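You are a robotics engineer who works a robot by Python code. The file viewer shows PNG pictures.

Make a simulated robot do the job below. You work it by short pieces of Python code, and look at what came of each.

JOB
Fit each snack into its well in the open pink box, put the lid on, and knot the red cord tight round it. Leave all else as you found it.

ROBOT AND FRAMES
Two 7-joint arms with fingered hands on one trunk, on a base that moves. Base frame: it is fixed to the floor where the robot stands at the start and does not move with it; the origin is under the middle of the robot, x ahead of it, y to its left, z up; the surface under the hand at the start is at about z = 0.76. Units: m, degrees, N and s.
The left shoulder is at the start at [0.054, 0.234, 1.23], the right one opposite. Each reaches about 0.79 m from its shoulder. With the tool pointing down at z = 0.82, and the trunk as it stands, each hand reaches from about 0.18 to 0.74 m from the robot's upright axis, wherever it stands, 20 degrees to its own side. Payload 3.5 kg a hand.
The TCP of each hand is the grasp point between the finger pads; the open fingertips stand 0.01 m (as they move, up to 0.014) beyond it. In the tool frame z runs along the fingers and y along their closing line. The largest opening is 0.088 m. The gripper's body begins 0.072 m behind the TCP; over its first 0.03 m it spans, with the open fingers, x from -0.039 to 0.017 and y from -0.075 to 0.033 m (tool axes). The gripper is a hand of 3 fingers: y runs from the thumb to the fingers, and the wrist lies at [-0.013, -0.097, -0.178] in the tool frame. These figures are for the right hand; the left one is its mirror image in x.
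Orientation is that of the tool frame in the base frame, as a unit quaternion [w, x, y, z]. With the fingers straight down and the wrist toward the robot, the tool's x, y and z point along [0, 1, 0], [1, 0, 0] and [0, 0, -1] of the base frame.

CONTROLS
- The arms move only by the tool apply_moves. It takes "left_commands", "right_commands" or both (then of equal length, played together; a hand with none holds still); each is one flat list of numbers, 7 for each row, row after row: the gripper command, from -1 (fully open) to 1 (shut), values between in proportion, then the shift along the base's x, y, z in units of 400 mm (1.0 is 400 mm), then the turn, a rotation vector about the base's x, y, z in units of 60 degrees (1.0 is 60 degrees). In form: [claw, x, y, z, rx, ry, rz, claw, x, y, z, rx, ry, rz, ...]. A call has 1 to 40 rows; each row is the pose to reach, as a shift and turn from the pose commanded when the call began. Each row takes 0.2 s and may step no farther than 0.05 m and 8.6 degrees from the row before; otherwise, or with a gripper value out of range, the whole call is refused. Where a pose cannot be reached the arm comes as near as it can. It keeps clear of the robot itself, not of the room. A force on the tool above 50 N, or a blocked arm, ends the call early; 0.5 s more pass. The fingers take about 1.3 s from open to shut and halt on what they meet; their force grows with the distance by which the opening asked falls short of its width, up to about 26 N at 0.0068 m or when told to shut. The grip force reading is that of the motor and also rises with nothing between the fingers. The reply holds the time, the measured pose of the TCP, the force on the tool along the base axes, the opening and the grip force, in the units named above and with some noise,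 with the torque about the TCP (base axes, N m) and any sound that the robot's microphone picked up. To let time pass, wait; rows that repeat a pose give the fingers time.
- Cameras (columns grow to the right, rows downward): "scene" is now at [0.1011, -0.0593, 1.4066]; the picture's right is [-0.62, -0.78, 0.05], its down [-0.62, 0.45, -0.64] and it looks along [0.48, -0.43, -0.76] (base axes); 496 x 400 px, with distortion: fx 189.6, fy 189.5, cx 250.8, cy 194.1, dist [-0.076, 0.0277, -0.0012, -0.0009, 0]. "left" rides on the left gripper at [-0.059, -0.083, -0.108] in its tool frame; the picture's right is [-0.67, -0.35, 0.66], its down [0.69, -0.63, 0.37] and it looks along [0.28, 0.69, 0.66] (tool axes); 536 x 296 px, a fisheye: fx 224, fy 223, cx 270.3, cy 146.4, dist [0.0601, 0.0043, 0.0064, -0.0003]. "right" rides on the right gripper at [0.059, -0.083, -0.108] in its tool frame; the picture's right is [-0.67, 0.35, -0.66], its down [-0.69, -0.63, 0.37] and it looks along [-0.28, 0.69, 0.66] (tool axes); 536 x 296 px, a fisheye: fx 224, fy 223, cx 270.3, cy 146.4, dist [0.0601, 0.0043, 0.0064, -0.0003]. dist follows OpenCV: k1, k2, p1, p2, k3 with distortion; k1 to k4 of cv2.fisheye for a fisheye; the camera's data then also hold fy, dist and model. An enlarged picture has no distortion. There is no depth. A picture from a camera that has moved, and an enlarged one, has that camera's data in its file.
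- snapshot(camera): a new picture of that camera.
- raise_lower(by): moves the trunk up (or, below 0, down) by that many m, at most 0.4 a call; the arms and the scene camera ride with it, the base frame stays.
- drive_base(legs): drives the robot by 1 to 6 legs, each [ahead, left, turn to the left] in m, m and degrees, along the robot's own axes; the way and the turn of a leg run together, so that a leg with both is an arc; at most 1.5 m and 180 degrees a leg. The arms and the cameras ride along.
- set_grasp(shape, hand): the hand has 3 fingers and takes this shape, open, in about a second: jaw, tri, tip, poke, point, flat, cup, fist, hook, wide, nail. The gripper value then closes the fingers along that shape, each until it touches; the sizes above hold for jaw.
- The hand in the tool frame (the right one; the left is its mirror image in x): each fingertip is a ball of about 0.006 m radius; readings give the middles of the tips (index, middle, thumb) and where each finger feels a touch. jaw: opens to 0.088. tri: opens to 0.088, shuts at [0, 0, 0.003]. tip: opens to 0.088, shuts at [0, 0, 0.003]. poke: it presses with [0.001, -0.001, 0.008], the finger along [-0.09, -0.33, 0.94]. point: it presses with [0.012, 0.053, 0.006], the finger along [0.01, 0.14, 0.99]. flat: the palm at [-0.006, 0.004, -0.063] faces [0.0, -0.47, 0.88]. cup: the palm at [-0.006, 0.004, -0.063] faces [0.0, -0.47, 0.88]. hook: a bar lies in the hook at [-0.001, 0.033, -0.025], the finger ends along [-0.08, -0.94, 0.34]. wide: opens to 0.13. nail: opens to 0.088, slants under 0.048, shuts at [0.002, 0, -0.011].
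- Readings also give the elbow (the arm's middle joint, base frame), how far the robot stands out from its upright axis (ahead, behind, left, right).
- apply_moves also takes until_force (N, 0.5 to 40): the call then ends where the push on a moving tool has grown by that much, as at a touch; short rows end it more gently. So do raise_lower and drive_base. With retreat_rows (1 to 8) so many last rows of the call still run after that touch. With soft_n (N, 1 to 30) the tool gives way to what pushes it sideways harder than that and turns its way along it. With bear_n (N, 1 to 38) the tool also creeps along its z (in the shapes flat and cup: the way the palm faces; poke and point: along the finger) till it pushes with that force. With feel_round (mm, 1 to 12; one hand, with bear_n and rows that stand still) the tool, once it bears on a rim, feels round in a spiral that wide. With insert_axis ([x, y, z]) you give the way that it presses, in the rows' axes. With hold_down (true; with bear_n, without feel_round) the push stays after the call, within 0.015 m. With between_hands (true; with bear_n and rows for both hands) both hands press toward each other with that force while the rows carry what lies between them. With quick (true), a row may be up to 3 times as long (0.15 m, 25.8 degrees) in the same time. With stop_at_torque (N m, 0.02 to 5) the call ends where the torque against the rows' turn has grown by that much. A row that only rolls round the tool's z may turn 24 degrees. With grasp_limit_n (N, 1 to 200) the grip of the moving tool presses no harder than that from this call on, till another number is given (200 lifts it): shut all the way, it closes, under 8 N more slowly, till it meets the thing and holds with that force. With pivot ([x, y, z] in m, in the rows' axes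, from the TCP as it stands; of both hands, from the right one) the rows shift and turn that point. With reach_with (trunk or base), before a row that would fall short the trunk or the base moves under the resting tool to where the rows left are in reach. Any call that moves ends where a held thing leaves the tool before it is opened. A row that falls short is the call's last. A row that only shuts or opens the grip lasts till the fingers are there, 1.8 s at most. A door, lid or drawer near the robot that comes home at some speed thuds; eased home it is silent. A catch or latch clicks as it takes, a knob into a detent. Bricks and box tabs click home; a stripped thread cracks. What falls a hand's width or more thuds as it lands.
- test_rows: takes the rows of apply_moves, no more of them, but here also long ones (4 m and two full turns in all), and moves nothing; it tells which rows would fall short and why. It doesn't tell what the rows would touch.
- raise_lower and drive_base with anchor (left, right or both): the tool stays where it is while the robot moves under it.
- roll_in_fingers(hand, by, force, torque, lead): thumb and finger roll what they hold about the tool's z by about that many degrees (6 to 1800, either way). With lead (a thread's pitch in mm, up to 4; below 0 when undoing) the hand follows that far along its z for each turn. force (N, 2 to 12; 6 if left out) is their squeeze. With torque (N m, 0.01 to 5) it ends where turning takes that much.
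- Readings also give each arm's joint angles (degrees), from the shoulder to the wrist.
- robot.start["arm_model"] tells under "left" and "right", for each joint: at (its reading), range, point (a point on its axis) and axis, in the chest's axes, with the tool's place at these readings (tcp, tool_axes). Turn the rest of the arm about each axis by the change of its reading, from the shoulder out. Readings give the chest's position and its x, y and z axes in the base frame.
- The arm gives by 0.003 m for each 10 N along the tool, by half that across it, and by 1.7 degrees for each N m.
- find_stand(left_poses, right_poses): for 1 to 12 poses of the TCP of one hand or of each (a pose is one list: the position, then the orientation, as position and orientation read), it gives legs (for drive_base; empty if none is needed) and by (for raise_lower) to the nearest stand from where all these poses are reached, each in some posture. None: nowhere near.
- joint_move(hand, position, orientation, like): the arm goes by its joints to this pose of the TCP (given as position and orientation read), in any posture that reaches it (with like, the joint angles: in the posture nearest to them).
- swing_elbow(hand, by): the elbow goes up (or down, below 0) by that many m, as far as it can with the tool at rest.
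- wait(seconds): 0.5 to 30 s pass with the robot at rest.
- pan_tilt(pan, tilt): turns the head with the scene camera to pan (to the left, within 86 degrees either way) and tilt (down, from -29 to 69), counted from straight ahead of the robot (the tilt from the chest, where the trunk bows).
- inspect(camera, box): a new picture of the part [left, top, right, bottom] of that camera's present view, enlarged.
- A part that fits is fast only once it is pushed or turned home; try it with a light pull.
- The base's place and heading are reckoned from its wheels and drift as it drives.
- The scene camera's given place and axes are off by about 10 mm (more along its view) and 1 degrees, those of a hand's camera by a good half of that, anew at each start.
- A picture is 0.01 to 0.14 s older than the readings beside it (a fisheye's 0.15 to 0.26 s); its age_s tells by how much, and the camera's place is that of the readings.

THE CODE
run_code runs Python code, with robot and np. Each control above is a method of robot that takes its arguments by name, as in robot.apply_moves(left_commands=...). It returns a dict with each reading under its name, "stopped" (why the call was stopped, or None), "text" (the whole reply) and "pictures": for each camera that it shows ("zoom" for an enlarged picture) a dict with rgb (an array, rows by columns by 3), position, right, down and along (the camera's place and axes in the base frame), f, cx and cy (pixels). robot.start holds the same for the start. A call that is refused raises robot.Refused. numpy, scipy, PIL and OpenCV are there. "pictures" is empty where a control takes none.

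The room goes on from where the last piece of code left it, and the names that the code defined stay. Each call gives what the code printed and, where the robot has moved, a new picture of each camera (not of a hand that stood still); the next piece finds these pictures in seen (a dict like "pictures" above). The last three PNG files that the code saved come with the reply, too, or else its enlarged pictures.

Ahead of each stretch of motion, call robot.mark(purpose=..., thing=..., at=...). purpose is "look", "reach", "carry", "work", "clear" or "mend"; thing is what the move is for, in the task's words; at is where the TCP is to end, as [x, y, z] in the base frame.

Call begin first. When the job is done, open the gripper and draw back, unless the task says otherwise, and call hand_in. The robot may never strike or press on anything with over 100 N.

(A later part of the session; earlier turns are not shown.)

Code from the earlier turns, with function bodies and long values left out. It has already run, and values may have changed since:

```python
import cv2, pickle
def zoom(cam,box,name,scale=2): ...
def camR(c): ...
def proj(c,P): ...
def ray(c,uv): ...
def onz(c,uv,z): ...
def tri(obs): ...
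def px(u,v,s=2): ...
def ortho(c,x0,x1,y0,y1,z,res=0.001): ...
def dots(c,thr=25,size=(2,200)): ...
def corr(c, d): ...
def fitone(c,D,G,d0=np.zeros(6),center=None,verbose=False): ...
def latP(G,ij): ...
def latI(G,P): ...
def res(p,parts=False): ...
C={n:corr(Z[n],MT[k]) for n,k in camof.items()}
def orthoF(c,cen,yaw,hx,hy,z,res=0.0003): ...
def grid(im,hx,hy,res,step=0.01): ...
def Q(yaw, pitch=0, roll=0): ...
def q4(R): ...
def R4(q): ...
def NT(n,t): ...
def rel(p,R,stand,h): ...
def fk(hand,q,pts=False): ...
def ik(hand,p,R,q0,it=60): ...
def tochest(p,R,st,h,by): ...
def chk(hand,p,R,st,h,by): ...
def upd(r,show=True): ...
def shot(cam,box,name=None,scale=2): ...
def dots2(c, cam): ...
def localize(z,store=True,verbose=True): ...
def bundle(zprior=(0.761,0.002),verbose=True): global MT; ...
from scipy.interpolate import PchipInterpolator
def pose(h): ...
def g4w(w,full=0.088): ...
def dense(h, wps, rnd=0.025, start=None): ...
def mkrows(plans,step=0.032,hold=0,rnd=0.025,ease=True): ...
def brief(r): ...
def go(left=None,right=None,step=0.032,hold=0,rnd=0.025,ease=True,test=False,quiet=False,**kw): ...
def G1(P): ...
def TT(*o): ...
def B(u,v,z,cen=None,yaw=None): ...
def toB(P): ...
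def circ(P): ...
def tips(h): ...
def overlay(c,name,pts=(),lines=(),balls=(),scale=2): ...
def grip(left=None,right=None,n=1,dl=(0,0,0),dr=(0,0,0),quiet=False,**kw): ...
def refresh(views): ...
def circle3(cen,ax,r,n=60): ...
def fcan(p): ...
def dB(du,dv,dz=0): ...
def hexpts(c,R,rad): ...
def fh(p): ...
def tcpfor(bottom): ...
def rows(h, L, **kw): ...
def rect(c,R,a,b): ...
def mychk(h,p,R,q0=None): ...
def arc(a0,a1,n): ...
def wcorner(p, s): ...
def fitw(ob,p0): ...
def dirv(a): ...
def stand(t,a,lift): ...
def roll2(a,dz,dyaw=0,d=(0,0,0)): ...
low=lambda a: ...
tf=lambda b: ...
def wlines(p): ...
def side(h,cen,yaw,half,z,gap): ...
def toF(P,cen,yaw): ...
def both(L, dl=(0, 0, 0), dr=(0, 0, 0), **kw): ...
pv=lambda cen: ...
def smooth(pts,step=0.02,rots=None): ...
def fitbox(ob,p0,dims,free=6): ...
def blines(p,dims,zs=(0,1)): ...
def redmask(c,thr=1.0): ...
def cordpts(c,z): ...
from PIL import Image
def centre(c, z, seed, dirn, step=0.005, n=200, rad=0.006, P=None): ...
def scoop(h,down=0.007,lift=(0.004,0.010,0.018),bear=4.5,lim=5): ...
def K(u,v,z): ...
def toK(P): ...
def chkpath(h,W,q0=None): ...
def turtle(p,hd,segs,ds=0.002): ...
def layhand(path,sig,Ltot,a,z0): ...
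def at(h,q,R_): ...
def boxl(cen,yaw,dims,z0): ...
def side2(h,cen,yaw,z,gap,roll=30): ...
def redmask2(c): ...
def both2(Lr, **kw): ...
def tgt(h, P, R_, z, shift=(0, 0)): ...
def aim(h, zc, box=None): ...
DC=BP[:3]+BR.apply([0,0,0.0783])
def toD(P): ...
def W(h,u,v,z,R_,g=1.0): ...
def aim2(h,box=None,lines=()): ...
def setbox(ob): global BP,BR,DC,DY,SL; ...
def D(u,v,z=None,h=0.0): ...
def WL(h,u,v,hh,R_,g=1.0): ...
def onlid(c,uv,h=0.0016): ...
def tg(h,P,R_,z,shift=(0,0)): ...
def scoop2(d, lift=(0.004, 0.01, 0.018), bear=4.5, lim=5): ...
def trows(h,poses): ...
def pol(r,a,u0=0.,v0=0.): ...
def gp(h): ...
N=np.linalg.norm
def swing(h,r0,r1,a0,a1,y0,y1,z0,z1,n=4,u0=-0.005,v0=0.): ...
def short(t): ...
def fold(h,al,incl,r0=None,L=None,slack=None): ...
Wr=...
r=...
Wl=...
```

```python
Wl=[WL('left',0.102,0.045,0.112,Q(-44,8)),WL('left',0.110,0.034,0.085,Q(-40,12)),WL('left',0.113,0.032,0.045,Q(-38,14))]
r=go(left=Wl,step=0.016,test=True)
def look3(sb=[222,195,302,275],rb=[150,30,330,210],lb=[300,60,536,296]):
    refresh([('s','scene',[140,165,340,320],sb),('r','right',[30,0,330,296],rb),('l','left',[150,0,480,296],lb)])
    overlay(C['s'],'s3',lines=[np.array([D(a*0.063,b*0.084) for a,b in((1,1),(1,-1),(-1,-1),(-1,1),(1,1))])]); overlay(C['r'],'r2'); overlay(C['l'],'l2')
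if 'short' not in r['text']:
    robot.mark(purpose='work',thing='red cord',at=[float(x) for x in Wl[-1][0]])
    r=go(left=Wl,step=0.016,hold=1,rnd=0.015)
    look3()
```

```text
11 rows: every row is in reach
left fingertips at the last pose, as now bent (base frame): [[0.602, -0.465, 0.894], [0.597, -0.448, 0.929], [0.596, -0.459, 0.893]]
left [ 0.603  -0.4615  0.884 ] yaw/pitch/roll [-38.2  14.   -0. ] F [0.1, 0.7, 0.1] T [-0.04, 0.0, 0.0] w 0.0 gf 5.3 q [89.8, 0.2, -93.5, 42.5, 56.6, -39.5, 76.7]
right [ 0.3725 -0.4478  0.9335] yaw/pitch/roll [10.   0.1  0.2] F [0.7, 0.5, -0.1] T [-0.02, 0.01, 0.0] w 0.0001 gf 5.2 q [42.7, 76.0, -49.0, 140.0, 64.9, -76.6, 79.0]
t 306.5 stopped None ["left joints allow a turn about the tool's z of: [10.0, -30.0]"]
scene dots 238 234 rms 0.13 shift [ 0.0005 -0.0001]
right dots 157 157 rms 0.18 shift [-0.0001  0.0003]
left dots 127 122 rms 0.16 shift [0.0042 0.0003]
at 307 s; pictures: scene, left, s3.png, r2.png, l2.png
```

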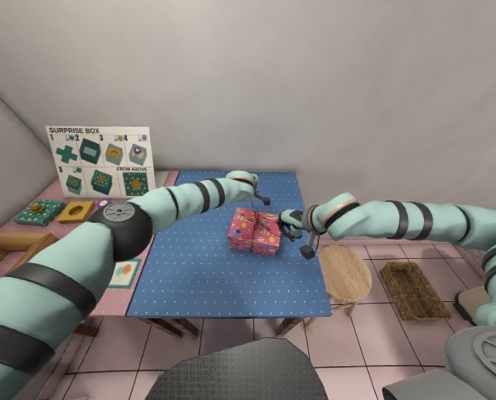

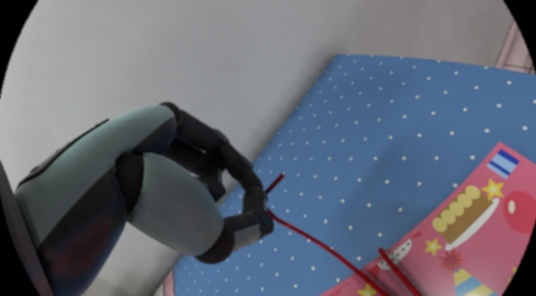

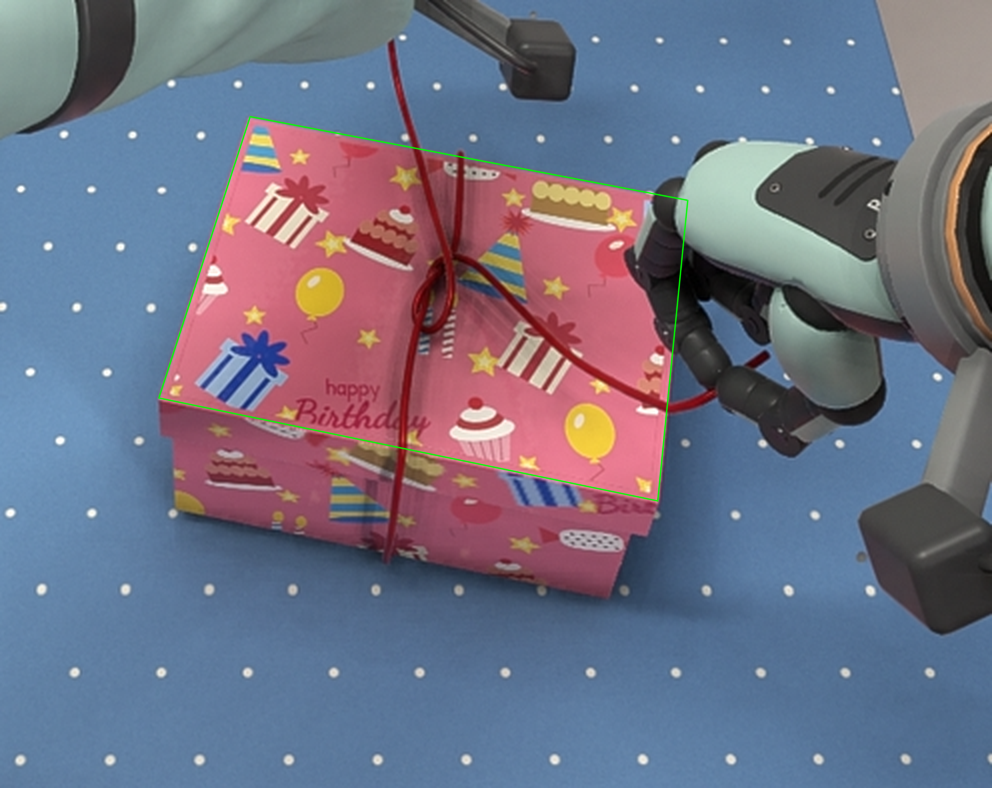

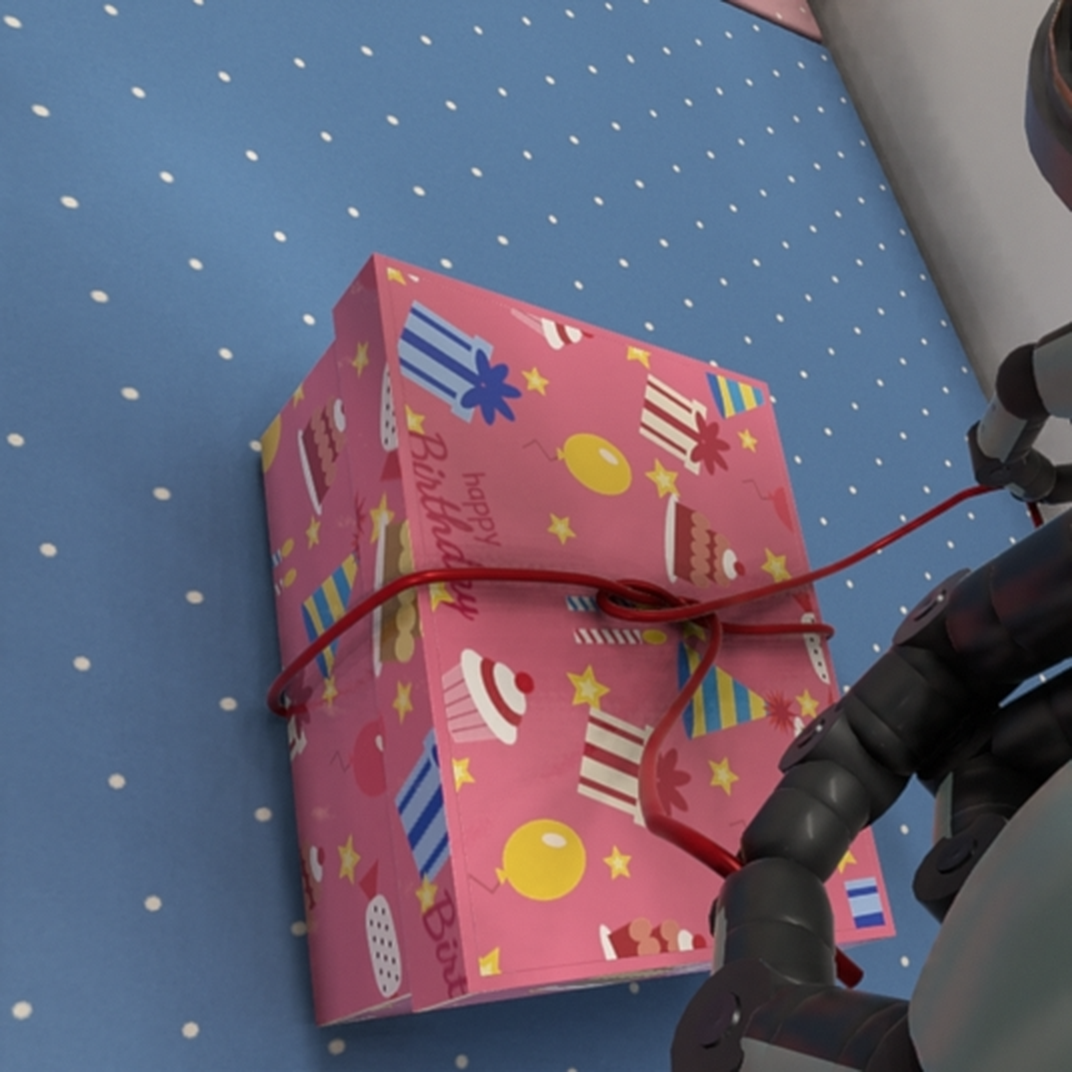

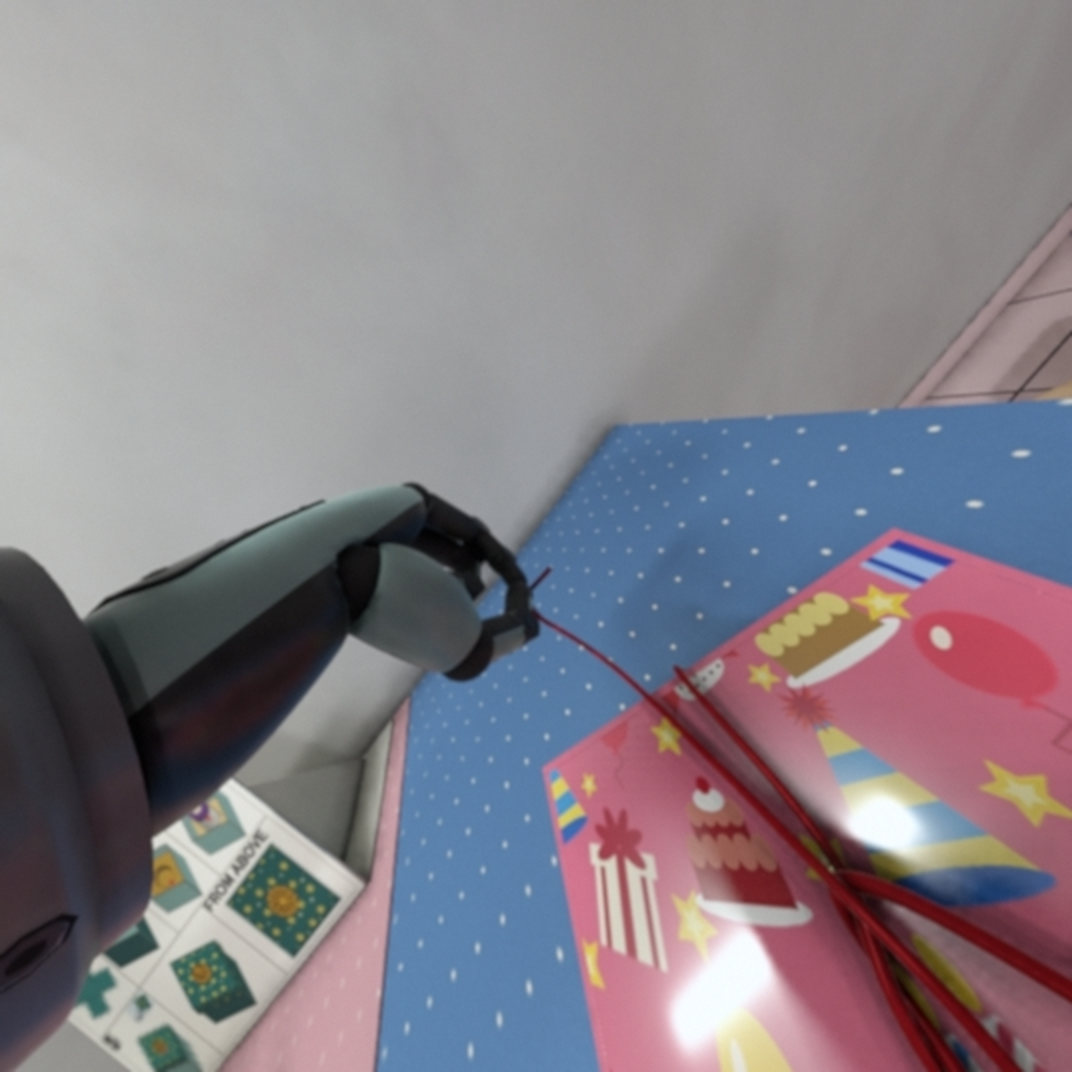

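```python
refresh([('s','scene',[140,165,340,320],[243,210,273,240]),('r','right',[30,0,330,296],[230,100,300,170]),('l','left',[150,0,480,296],[400,176,520,296])])
overlay(C['s'],'s3'); overlay(C['r'],'r2'); overlay(C['l'],'l2')
```

```text
scene dots 237 234 rms 0.13 shift [ 0.0005 -0.0001]
right dots 152 152 rms 0.19 shift [-0.0001  0.0003]
left dots 125 121 rms 0.16 shift [0.0041 0.0003]
at 307 s; pictures: s3.png, r2.png, l2.png
```

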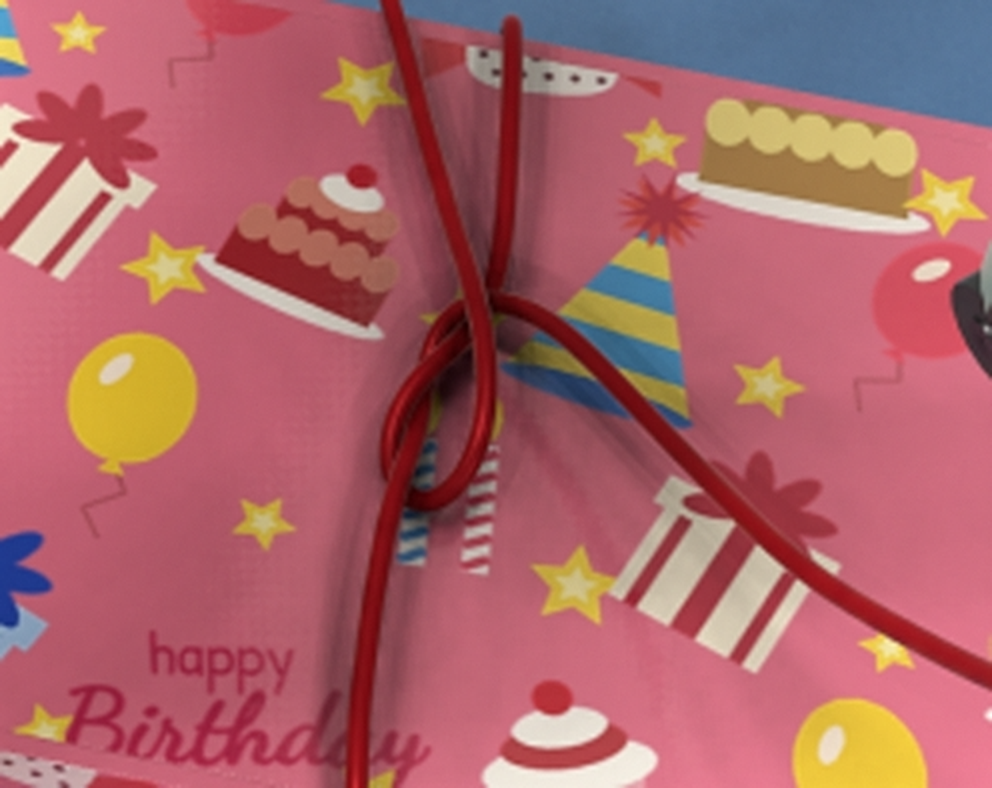

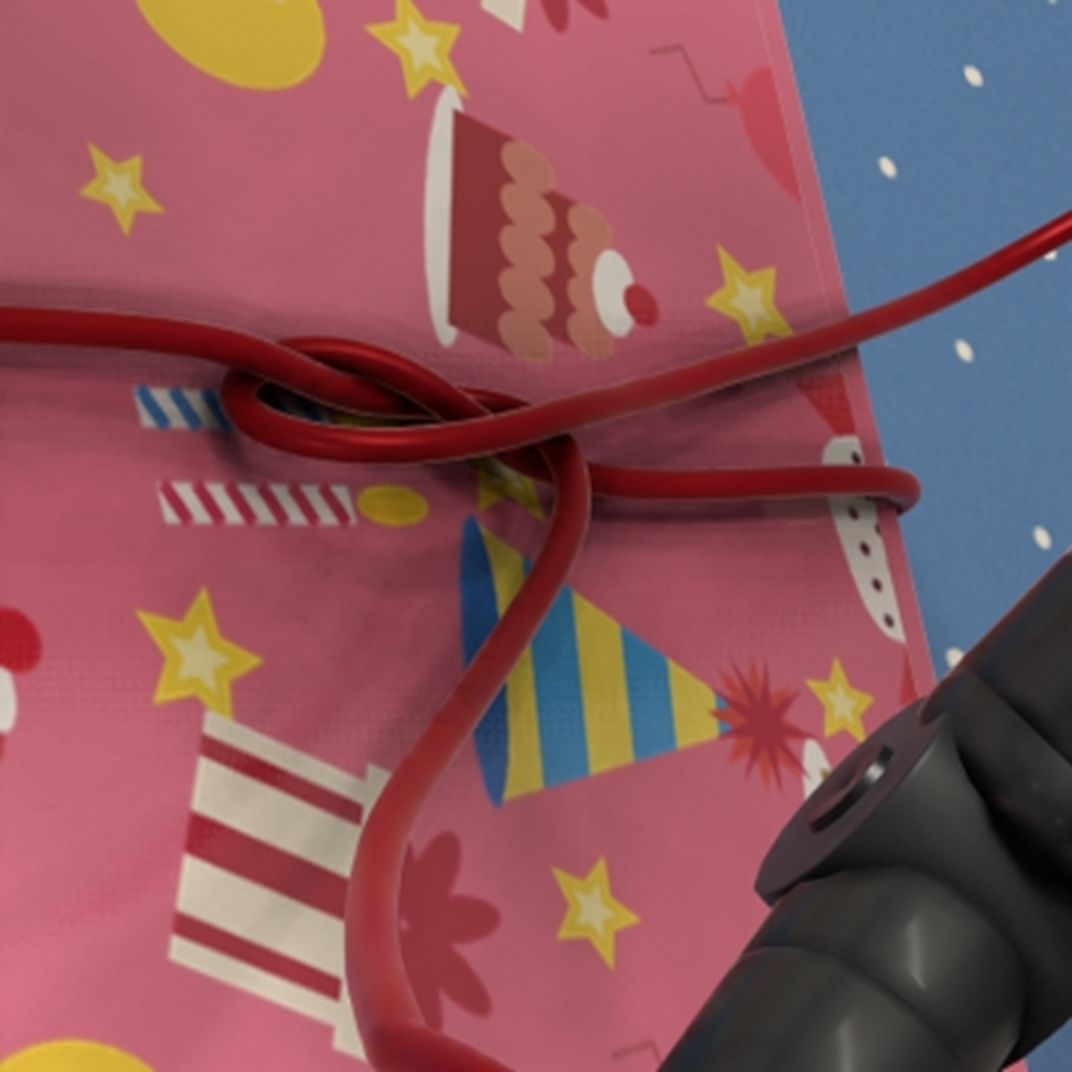

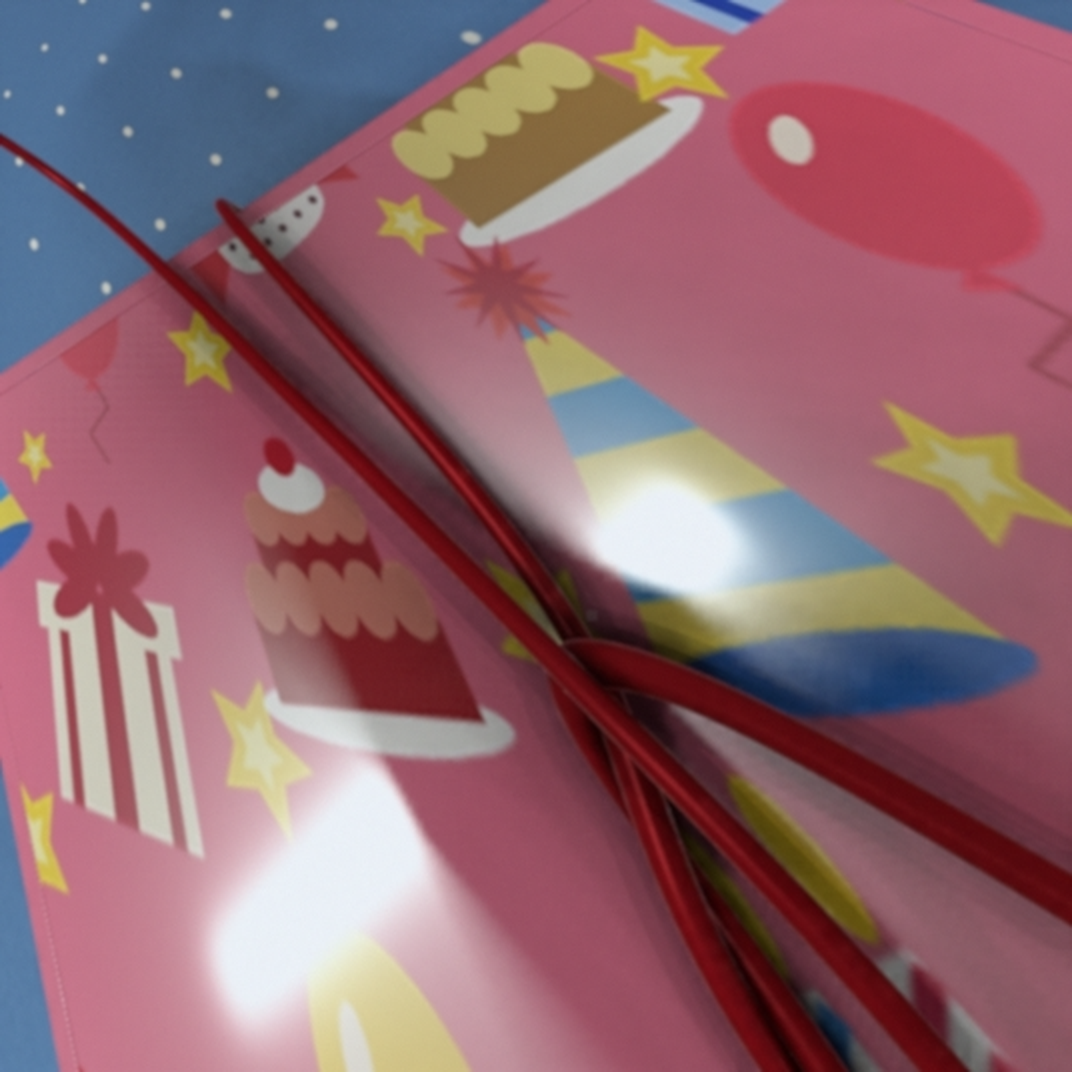

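```python
for o in ((('s',405,497),('r',245,372)),(('s',497,299),('r',585,478),('l',583,655)),(('s',440,497),('r',240,412))):
    t=TT(*o); print(t[1], toD(t[0])-[0,0,DC[2]])
pB=turtle((-0.020,0.002),-128,[0.022,(0.024,208),0.07])
for sg in (0.0,0.02,0.04,0.06,0.08,0.10,0.12,0.135,0.15):
    print(sg,np.round(layhand(pB,sg,0.171,0.02,0.002),3), np.round([np.interp(sg,pB[0],pB[1][:,k]) for k in range(2)],3))
```

```text
[0.0009, 0.0009] [[-0.0186  0.0023  0.0051]]
[0.001, 0.0022, 0.002] [[ 0.0114 -0.0041  0.0099]]
[0.0002, 0.0002] [[-0.0194 -0.0019  0.0061]]
0.0 [-0.055 -0.043  0.154] [-0.02   0.002]
0.02 [-0.046 -0.066  0.134] [-0.032 -0.014]
0.04 [-0.01  -0.075  0.115] [-0.039 -0.032]
0.06 [ 0.019 -0.056  0.095] [-0.029 -0.049]
0.08 [ 0.024 -0.026  0.075] [-0.01  -0.054]
0.1 [ 0.013 -0.004  0.056] [ 0.006 -0.043]
0.12 [0.017 0.009 0.037] [ 0.011 -0.024]
0.135 [0.018 0.018 0.023] [ 0.014 -0.009]
0.15 [0.019 0.024 0.011] [0.016 0.006]
at 307 s; pictures: none, as the robot has not moved
```

```python
import time
class Rod:
    def __init__(s,X,Lg=0.023,mu=0.7,obs=()):
        s.x=np.array(X,float); s.n=len(X); s.h=np.mean(np.linalg.norm(np.diff(s.x,axis=0),axis=1)); s.EI=Lg**3; s.mu=mu; s.obs=list(obs); s.anc=s.x.copy(); s.N=np.zeros(s.n)
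        D2=np.diff(np.eye(s.n),2,axis=0); s.KB=np.kron(D2.T@D2*s.EI/s.h**3,np.eye(3)); s.fix={}
    def sdf(s,x):
        q=np.abs(x-[0,0,-0.04])-[0.063,0.084,0.04]; o=np.maximum(q,0); d=np.linalg.norm(o,axis=1); n=o*np.sign(x-[0,0,-0.04])/np.maximum(d,1e-9)[:,None]
        ins=d<1e-9; n[ins]=[0,0,1]; d=np.where(ins,x[:,2],d)-0.0016
        for O in s.obs:
            a=O[:-1]; e=O[1:]-a; t=np.clip(((x[:,None]-a)*e).sum(2)/(e*e).sum(1),0,1); v=x[:,None]-(a+t[...,None]*e); dd=np.linalg.norm(v,axis=2); j=dd.argmin(1); i=np.arange(len(x)); d2=dd[i,j]-0.0034; d2[:4]=1
            m=d2<d; n[m]=(v[i,j]/np.maximum(dd[i,j],1e-9)[:,None])[m]; d=np.where(m,d2,d)
        return d,n
    def EGH(s,x,x0,n0,hess=True):
        n=s.n; h=s.h; f=x.ravel(); g=s.KB@f; E=0.5*f@g+h*x[:,2].sum(); g=g.reshape(n,3).copy(); g[:,2]+=h
        e=np.diff(x,axis=0); l=np.linalg.norm(e,axis=1); t=e/l[:,None]; ks=60/h; T=ks*(l-h); E+=0.5*ks*((l-h)**2).sum(); g[1:]+=T[:,None]*t; g[:-1]-=T[:,None]*t
        d,nn=s.sdf(x); p=np.minimum(d,0); kc=150.; E+=0.5*kc*(p*p).sum(); g+=kc*p[:,None]*nn
        u=x-s.anc; u-=(u*n0).sum(1)[:,None]*n0; ul=np.linalg.norm(u,axis=1); F=s.mu*s.N; ep=1.5e-4; k=F/np.maximum(ul,ep); E+=np.where(ul<ep,0.5*F/ep*ul**2,F*(ul-ep/2)).sum(); g+=k[:,None]*u
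        kv=0.05; E+=0.5*kv*((x-x0)**2).sum(); g+=kv*(x-x0); Bk=k[:,None,None]*(np.eye(3)-n0[:,:,None]*n0[:,None])+kv*np.eye(3)+(kc*(d<0))[:,None,None]*nn[:,:,None]*nn[:,None]
        for i,(P,kk) in s.fix.items(): E+=0.5*kk*((x[i]-P)**2).sum(); g[i]+=kk*(x[i]-P); Bk[i]+=kk*np.eye(3)
        if not hess: return E
        H=s.KB.reshape(n,3,n,3).copy(); i=np.arange(n); H[i,:,i,:]+=Bk; tt=t[:,:,None]*t[:,None]; S=ks*tt+(np.maximum(T,0)/l)[:,None,None]*(np.eye(3)-tt); i=i[:-1]
        H[i,:,i,:]+=S; H[i+1,:,i+1,:]+=S; H[i,:,i+1,:]-=S; H[i+1,:,i,:]-=S
        return E,g.ravel(),H.reshape(3*n,3*n)
    def step(s,it=8):
        x0=s.x.copy(); _,n0=s.sdf(x0); x=x0.copy()
        for _ in range(it):
            E,g,H=s.EGH(x,x0,n0); dx=-np.linalg.solve(H,g).reshape(-1,3); a=min(1,0.0015/np.abs(dx).max())
            while a>1e-3 and s.EGH(x+a*dx,x0,n0,False)>E: a*=0.5
            x=x+a*dx
            if np.abs(dx).max()<2e-5: break
        s.x=x; d,nn=s.sdf(x); s.N=0.5*s.N+0.5*150*np.maximum(-d,0); u=x-s.anc; ul=np.linalg.norm(u,axis=1); s.anc=x-u*np.minimum(1,1.5e-4/np.maximum(ul,1e-9))[:,None]
    def hold(s,i,P,d,kd=1.0): d=np.array(d)/np.linalg.norm(d); s.fix[i]=(np.array(P),500.); s.fix[i-1]=(P-d*s.h,500.*kd); 
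    def move(s,i,wps,kd=1.0,ds=0.001,rec=None):
        for P,d in wps:
            P0=s.x[i].copy(); d0=(s.x[i]-s.x[i-1])/s.h; d=np.array(d,float); m=int(max(np.linalg.norm(P-P0),0.02*np.linalg.norm(d-d0))/ds)+1
            for k in range(1,m+1): s.hold(i,P0+(P-P0)*k/m,d0+(d-d0)*k/m,kd); s.step()
            for k in range(4): s.step()
            if rec is not None: rec.append(s.x.copy())
    def free(s,i,n=120):
        s.fix.pop(i,None); s.fix.pop(i-1,None)
        for k in range(n): s.step(4)
def resamp(P,L,h=0.005):
    P=np.array(P,float); s=np.r_[0,np.cumsum(N(np.diff(P,axis=0),axis=1))]; f=PchipInterpolator(s,P); t=np.linspace(0,s[-1],500); X=f(t); s2=np.r_[0,np.cumsum(N(np.diff(X,axis=0),axis=1))]
    n=int(round(L/h))+1; return np.stack([np.interp(np.linspace(0,s2[-1],n),s2,X[:,k]) for k in range(3)],1)
def mkrod(P,L,**kw):
    r=Rod(resamp(P,L),**kw); r.h=L/(r.n-1); D2=np.diff(np.eye(r.n),2,axis=0); r.KB=np.kron(D2.T@D2*r.EI/r.h**3,np.eye(3)); return r
def hd(a,el=0): a,el=np.radians([a,el]); return np.array([np.cos(a)*np.cos(el),np.sin(a)*np.cos(el),np.sin(el)])
def plot(panels,name='sim',S=2200,cols=3):
    ims=[]
    for cur in panels:
        im=np.full((420,480,3),255,np.uint8); f=lambda P:(np.c_[240-P[:,1]*S,215-P[:,0]*S]*16).astype(np.int32)
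        cv2.polylines(im,[f(np.array([[.063,.084],[.063,-.084],[-.063,-.084],[-.063,.084]]))],True,(200,150,150),1,cv2.LINE_AA,4); cv2.polylines(im,[f(np.array([[.063,.003],[-.063,0.]]))],False,(120,120,120),5,cv2.LINE_AA,4)
        for X,col in cur:
            p=f(X)
            for j in range(len(X)-1): cv2.line(im,tuple(map(int,p[j])),tuple(map(int,p[j+1])),col,5 if X[j,2]<0.008 else 1,cv2.LINE_AA,4)
        ims.append(im)
    while len(ims)%cols: ims.append(np.full((420,480,3),255,np.uint8))
    Image.fromarray(np.vstack([np.hstack(ims[i:i+cols]) for i in range(0,len(ims),cols)])).save(name+'.png')
stand_=np.array([[-0.063,0,0.003],[-0.03,0.002,0.005],[0.012,0.003,0.005],[0.063,0.003,0.002]])
Aobs=np.array([[0.011,0.,0.007],[0.018,-0.012,0.004],[0.028,-0.035,0.0016],[0.05,-0.084,0.0016]])
def rodB(**kw):
    r=mkrod([(-0.016,0.006,0.002),(-0.021,-0.001,0.003),(-0.03,-0.01,0.02),(-0.025,-0.012,0.06),(0.0,-0.01,0.155),(0.0,-0.03,0.16)],0.195,obs=[stand_,Aobs],**kw)
    r.fix[0]=(np.array([-0.016,0.006,0.002]),500.); r.fix[1]=(r.fix[0][0]+hd(-125)*r.h,100.); return r
t0=time.time(); rb=rodB(); g=rb.n-5; rec=[]
wp=[(np.array(p),hd(a,e)) for p,a,e in (((-0.01,-0.01,0.155),-90,70),((-0.05,-0.045,0.14),-90,70),((-0.04,-0.075,0.115),-80,70),((0.0,-0.075,0.095),-70,70),((0.025,-0.045,0.075),-50,70),((0.018,-0.005,0.045),-35,70),((0.016,0.022,0.02),-30,70))]
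rb.move(g,wp,kd=0.02,rec=rec); rb.free(g); rec.append(rb.x.copy()); print(time.time()-t0)
plot([[(Aobs,(0,0,255)),(X,(255,0,0))] for X in rec[2:]])
```

```text
4.138426303863525
at 307 s; pictures: sim.png
```

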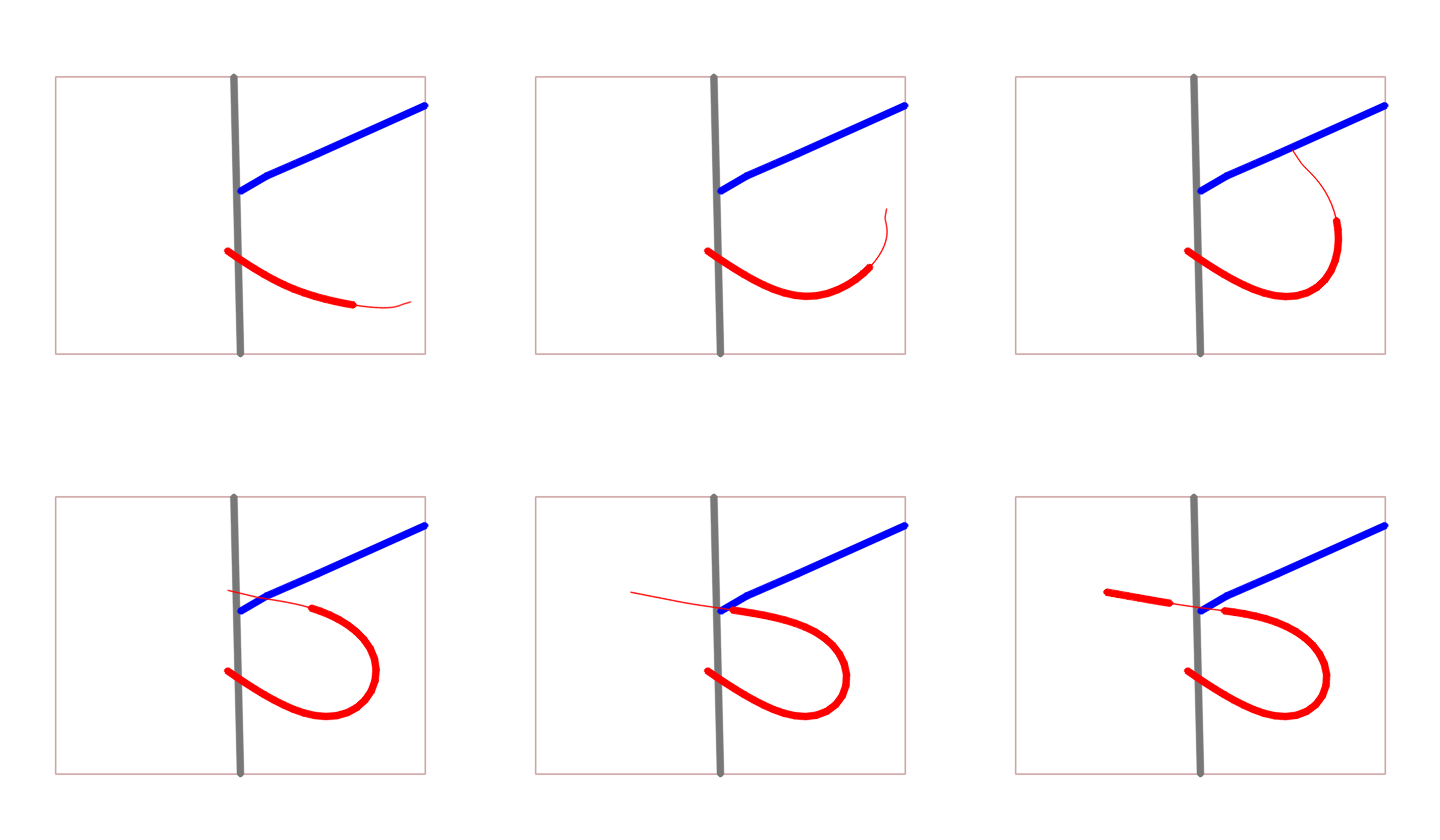

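```python
def toW(X): return np.array([D(u,v,h=h) for u,v,h in X])
refresh([('s','scene',[140,165,340,320],[238,190,298,250]),('r','right',[30,0,330,296],[215,60,335,180])])
gl=gp('left'); gl[2]-=DC[2]+gl[1]*SL; gr=gp('right'); gr[2]-=DC[2]+gr[1]*SL; print(gl,gr)
LB_=[];LA_=[]
for Lg in (0.018,0.03):
    r=mkrod([(-0.014,0.007,0.003),(-0.02,0.0,0.003),(-0.018,-0.009,0.008),(0.011,-0.002,0.014),(0.06,0.015,0.012),gl],0.173,Lg=Lg,obs=[np.array([[0.009,0.006,0.008],[0.012,-0.004,0.0095],[0.009,-0.012,0.0095]])])
    r.fix[0]=(np.array([-0.014,0.007,0.003]),500.); r.fix[1]=(r.fix[0][0]+hd(-140)*r.h,100.); r.fix[r.n-1]=(gl,500.)
    for k in range(150): r.step()
    LB_.append(toW(r.x))
    r=mkrod([(0.009,0.006,0.008),(0.012,-0.004,0.01),(-0.02,-0.04,0.02),(-0.06,-0.072,0.085),gr],0.18,Lg=Lg)
    r.fix[0]=(np.array([0.009,0.006,0.008]),500.); r.fix[1]=(r.fix[0][0]+hd(-65,15)*r.h,100.); r.hold(r.n-1,gr,hd(-44,5))
    for k in range(150): r.step()
    LA_.append(toW(r.x))
overlay(C['s'],'s3',lines=LB_+LA_); overlay(C['r'],'r2',lines=LB_+LA_)
```

```text
scene dots 239 235 rms 0.13 shift [ 0.0005 -0.0001]
right dots 148 148 rms 0.19 shift [-0.0001  0.0003]
[0.1125 0.0326 0.0455] [-0.0807 -0.0903  0.0992]
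at 307 s; pictures: s3.png, r2.png
```

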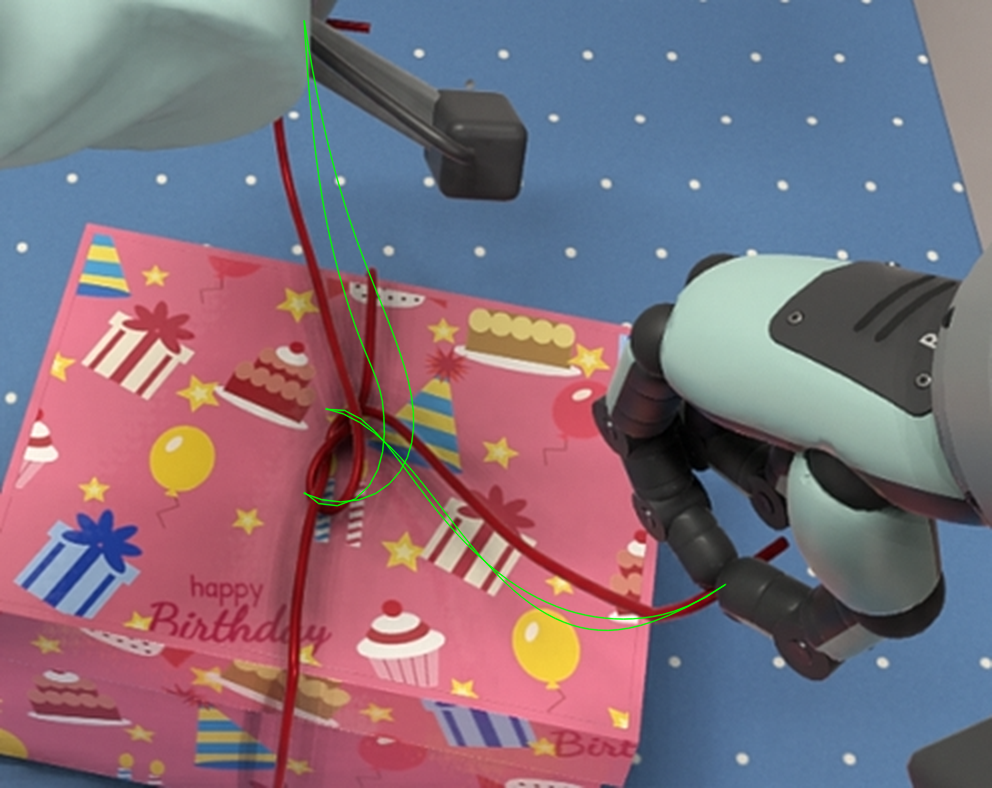

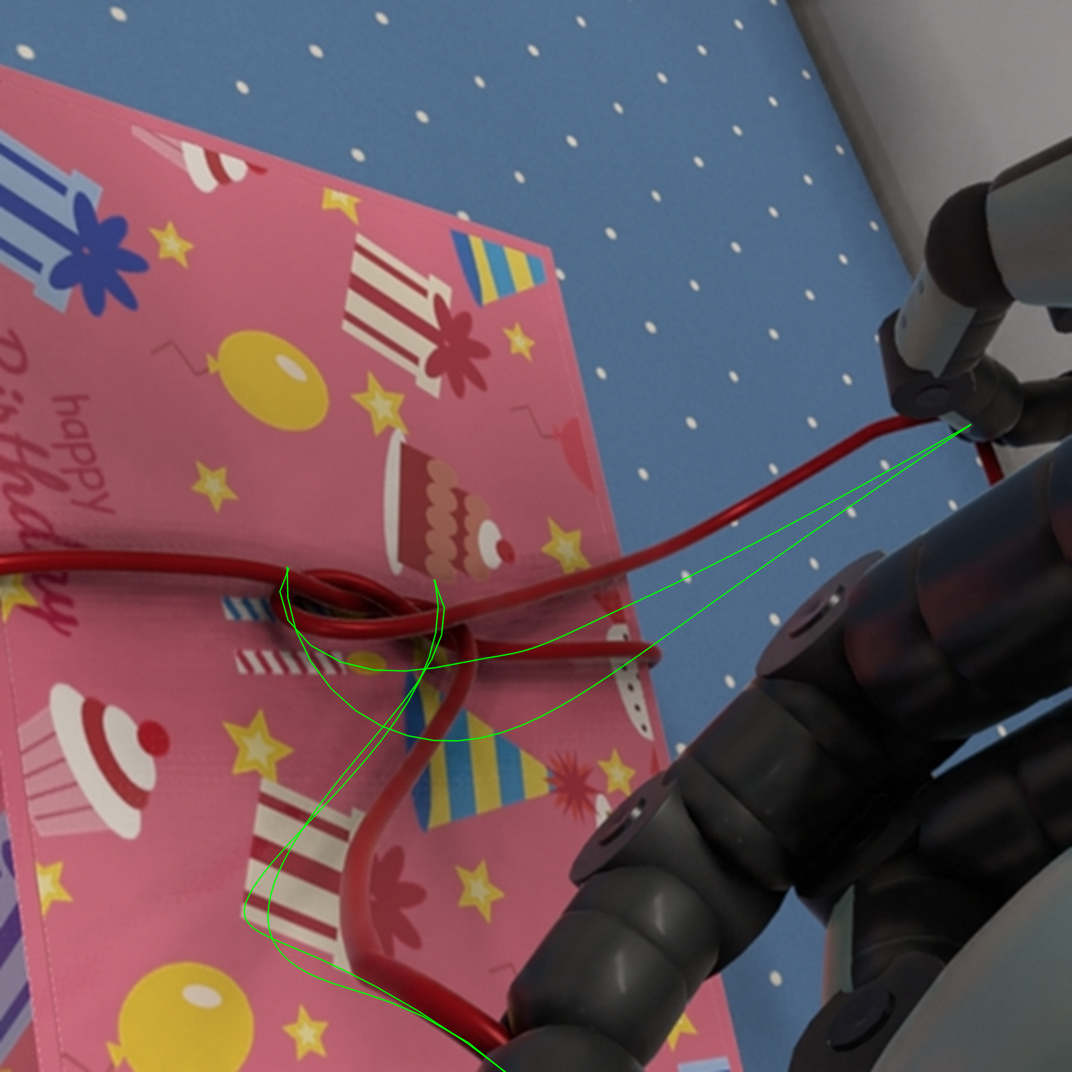

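```python
t0=time.time()
wpB=[((-0.01,-0.01,0.155),-90,70),((-0.062,-0.03,0.14),-90,70),((-0.055,-0.06,0.118),-80,70),((-0.01,-0.068,0.098),-70,70),((0.03,-0.05,0.074),-50,70),((0.032,-0.01,0.045),-35,70),((0.027,0.017,0.02),-30,70)]
rb=rodB(Lg=0.02); gB=rb.n-5; rb.move(gB,[(np.array(p),hd(a,e)) for p,a,e in wpB],kd=0.02); rb.free(gB); XB=rb.x.copy()
def rodA(XB,**kw):
    r=mkrod([(0.009,0.006,0.007),(0.012,-0.002,0.006),(0.028,-0.035,0.0016),(0.05,-0.084,0.0016),(0.085,-0.16,0.002)],0.198,obs=[stand_,XB[:int(len(XB)*0.6)]],**kw)
    r.fix[0]=(np.array([0.009,0.006,0.007]),500.); r.fix[1]=(r.fix[0][0]+hd(-68)*r.h,100.); r.fix[5]=(r.x[5].copy(),0.05); return r
ra=rodA(XB,Lg=0.02); gA=ra.n-5; rec=[]
wpA=[((0.075,-0.135,0.03),-45,0),((0.08,-0.065,0.105),-55,0),((0.072,-0.085,0.088),-85,0),((0.04,-0.105,0.068),-125,0),((0.0,-0.078,0.045),-160,0),((-0.016,-0.046,0.022),-175,0),((-0.019,-0.033,0.008),-178,0)]
ra.move(gA,[(np.array(p),hd(a,e)) for p,a,e in wpA],kd=1,rec=rec); ra.free(gA); XA=ra.x.copy(); rec.append(XA)
print(time.time()-t0, np.round(XA[-1],3))
plot([[(XB,(255,0,0)),(X,(0,0,255))] for X in rec[2:]])
```

```text
18.295292377471924 [-0.039 -0.03   0.001]
at 307 s; pictures: sim.png
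```

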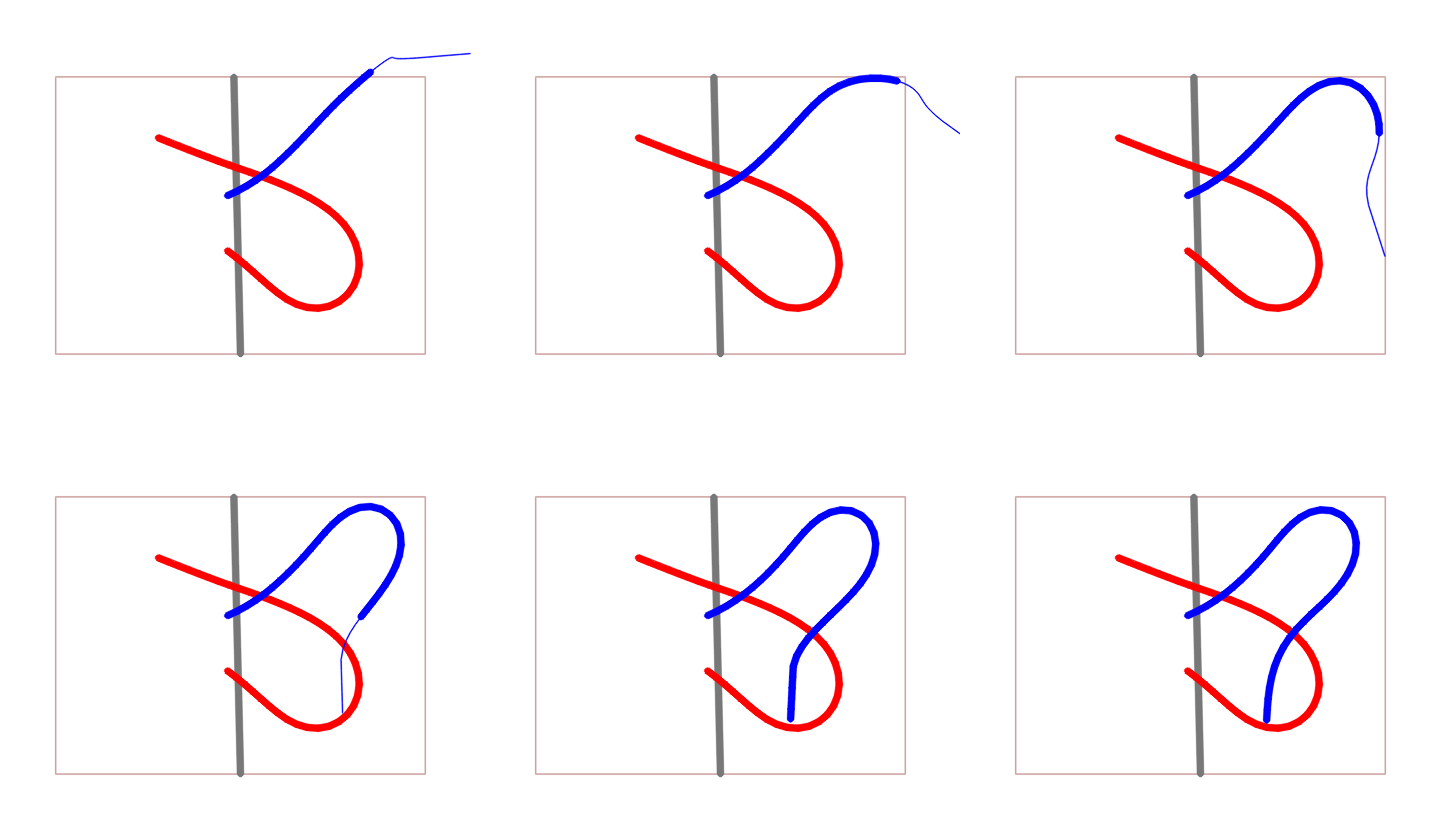

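```python
import copy
def carry(rb,XA,i,wps):
    r=copy.deepcopy(rb); r.obs=[stand_,XA[-9:]]; P=r.x[i].copy(); d=r.x[i]-r.x[i-1]; a0=np.degrees(np.arctan2(d[1],d[0])); rec=[]
    r.move(i,[(P+[0,0,0.011],hd(a0))]+[(np.array(p),hd(a)) for p,a in wps],rec=rec); r.free(i,200); print('pick',np.round(P,3),round(a0)); return rec[-1],r.x.copy()
pan=[]
for i,w in ((13,[((-0.008,-0.058,0.012),-55),((0.0,-0.058,0.005),-50)]),(13,[((0.0,-0.058,0.012),-45),((0.012,-0.054,0.006),-35)]),(7,[((-0.012,-0.028,0.012),-75),((-0.005,-0.026,0.007),-70)])):
    a,b=carry(rb,XA,i,w); pan.append((a,b))
plot([[(XA,(0,0,255)),(p[k],(255,0,0))] for k in (0,1) for p in pan])
```

```text
pick [-0.036 -0.049  0.002] -50
pick [-0.036 -0.049  0.002] -50
pick [-0.038 -0.021  0.002] -125
at 307 s; pictures: sim.png
```

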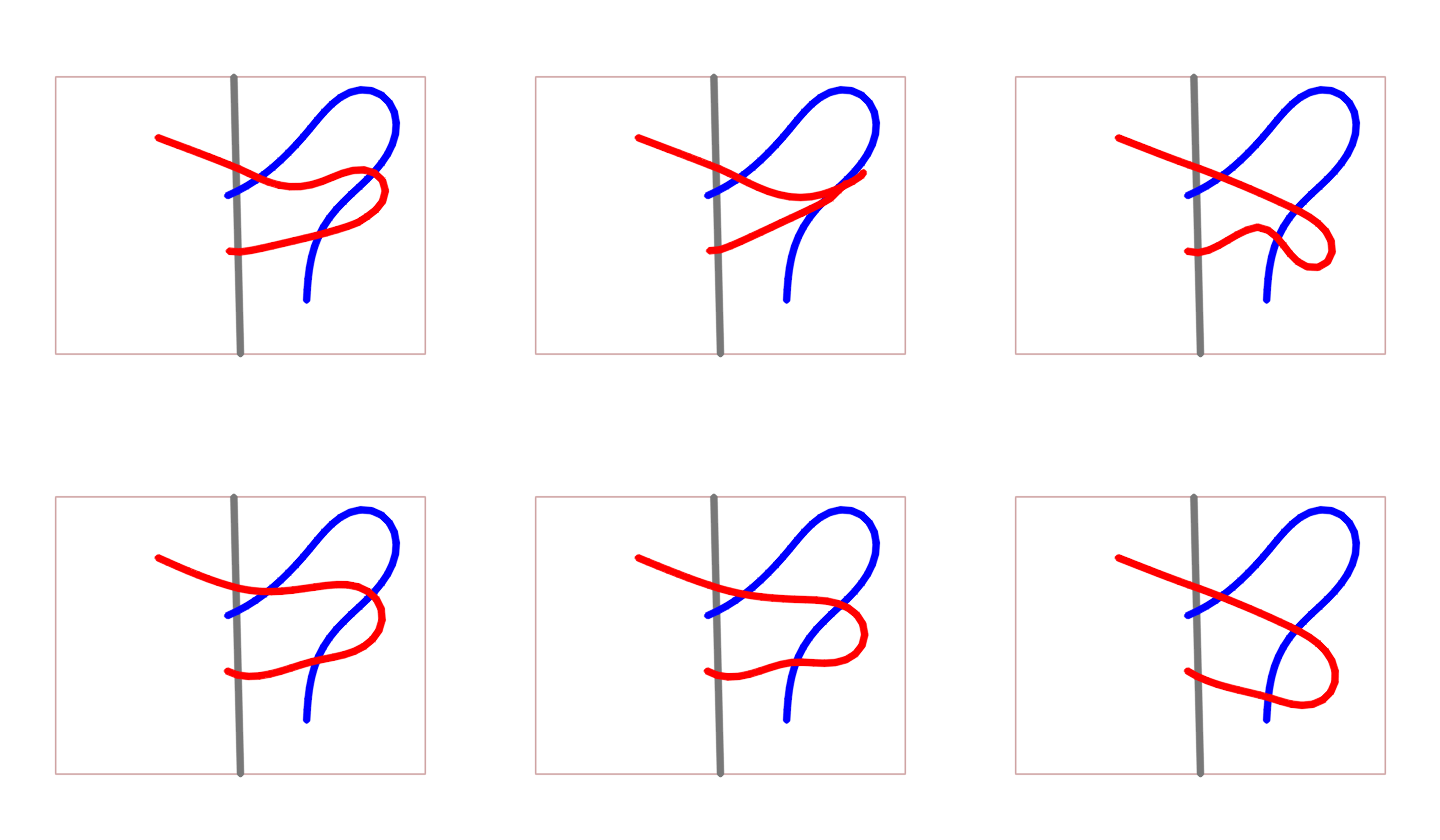

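```python
Wr=[WL('right',-0.04,-0.135,0.07,Q(12)),WL('right',0.02,-0.157,0.038,Q(16)),WL('right',0.078,-0.145,0.012,Q(20))]
Wl=[WL('left',0.085,0.018,0.11,Q(-40,12)),WL('left',0.03,-0.002,0.15,Q(-42,10)),WL('left',-0.015,-0.012,0.153,Q(-42,8))]
Wl2=[WL('left',*p,Q(y,pt)) for (p,_,_),(y,pt) in zip(wpB[1:],((-42,6),(-36,6),(-28,6),(-18,6),(-6,4),(4,2)))]
print(short(trows('left',[w[:2] for w in Wl+Wl2])))
r=go(left=Wl,right=Wr,step=0.018,test=True)
if 'short' not in r['text']:
    robot.mark(purpose='work',thing='red cord',at=[float(x) for x in Wl[-1][0]])
    r=go(left=Wl,right=Wr,step=0.018,hold=1,rnd=0.02)
    go(left=Wl2,step=0.014,rnd=0.015,test=True)
    look3(rb=[30,0,330,296],lb=[240,0,536,296])
```

```text
left hand would fall short: row 6, 7, 8, 9 (row 6: the arm would meet the other arm; short by 0.039 m and 6.0 degrees; the last pose is in reach with the trunk moved by -0.05 m; with reach_with the robot looks for a place from whi
15 rows: every row is in reach
left fingertips at the last pose, as now bent (base frame): [[0.473, -0.426, 1.0], [0.472, -0.411, 1.036], [0.467, -0.419, 0.999]]
right fingertips at the last pose, as now bent (base frame): [[0.471, -0.581, 0.853], [0.469, -0.593, 0.891], [0.462, -0.586, 0.854]]
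left [ 0.4748 -0.4223  0.9893] yaw/pitch/roll [-41.6   8.1   0.1] F [-0.2, 0.0, -0.3] T [0.02, 0.02, 0.02] w 0.0 gf 5.3 q [103.2, 19.0, -89.5, 91.8, 68.7, -68.9, 101.1]
right [ 0.4681 -0.5848  0.8437] yaw/pitch/roll [20.2 -0.1 -0.1] F [1.0, -0.9, 0.0] T [0.02, -0.01, 0.0] w 0.0001 gf 4.5 q [42.9, 72.5, -55.0, 97.1, 84.6, -41.3, 13.3]
t 310.1 stopped None ["left joints allow a turn about the tool's z of: [40.0, -70.0]", "right joints allow a turn about the tool's z of: [110.0, -210.0]"]
27 rows: every row is in reach
left fingertips at the last pose, as now bent (base frame): [[0.525, -0.424, 0.868], [0.517, -0.414, 0.905], [0.515, -0.424, 0.868]]
scene dots 253 250 rms 0.12 shift [ 0.0006 -0.0001]
right dots 78 77 rms 0.19 shift [-0.0014 -0.0018]
left dots 154 153 rms 0.17 shift [ 0.0014 -0.    ]
at 310 s; pictures: scene, right, left, s3.png, r2.png, l2.png
```

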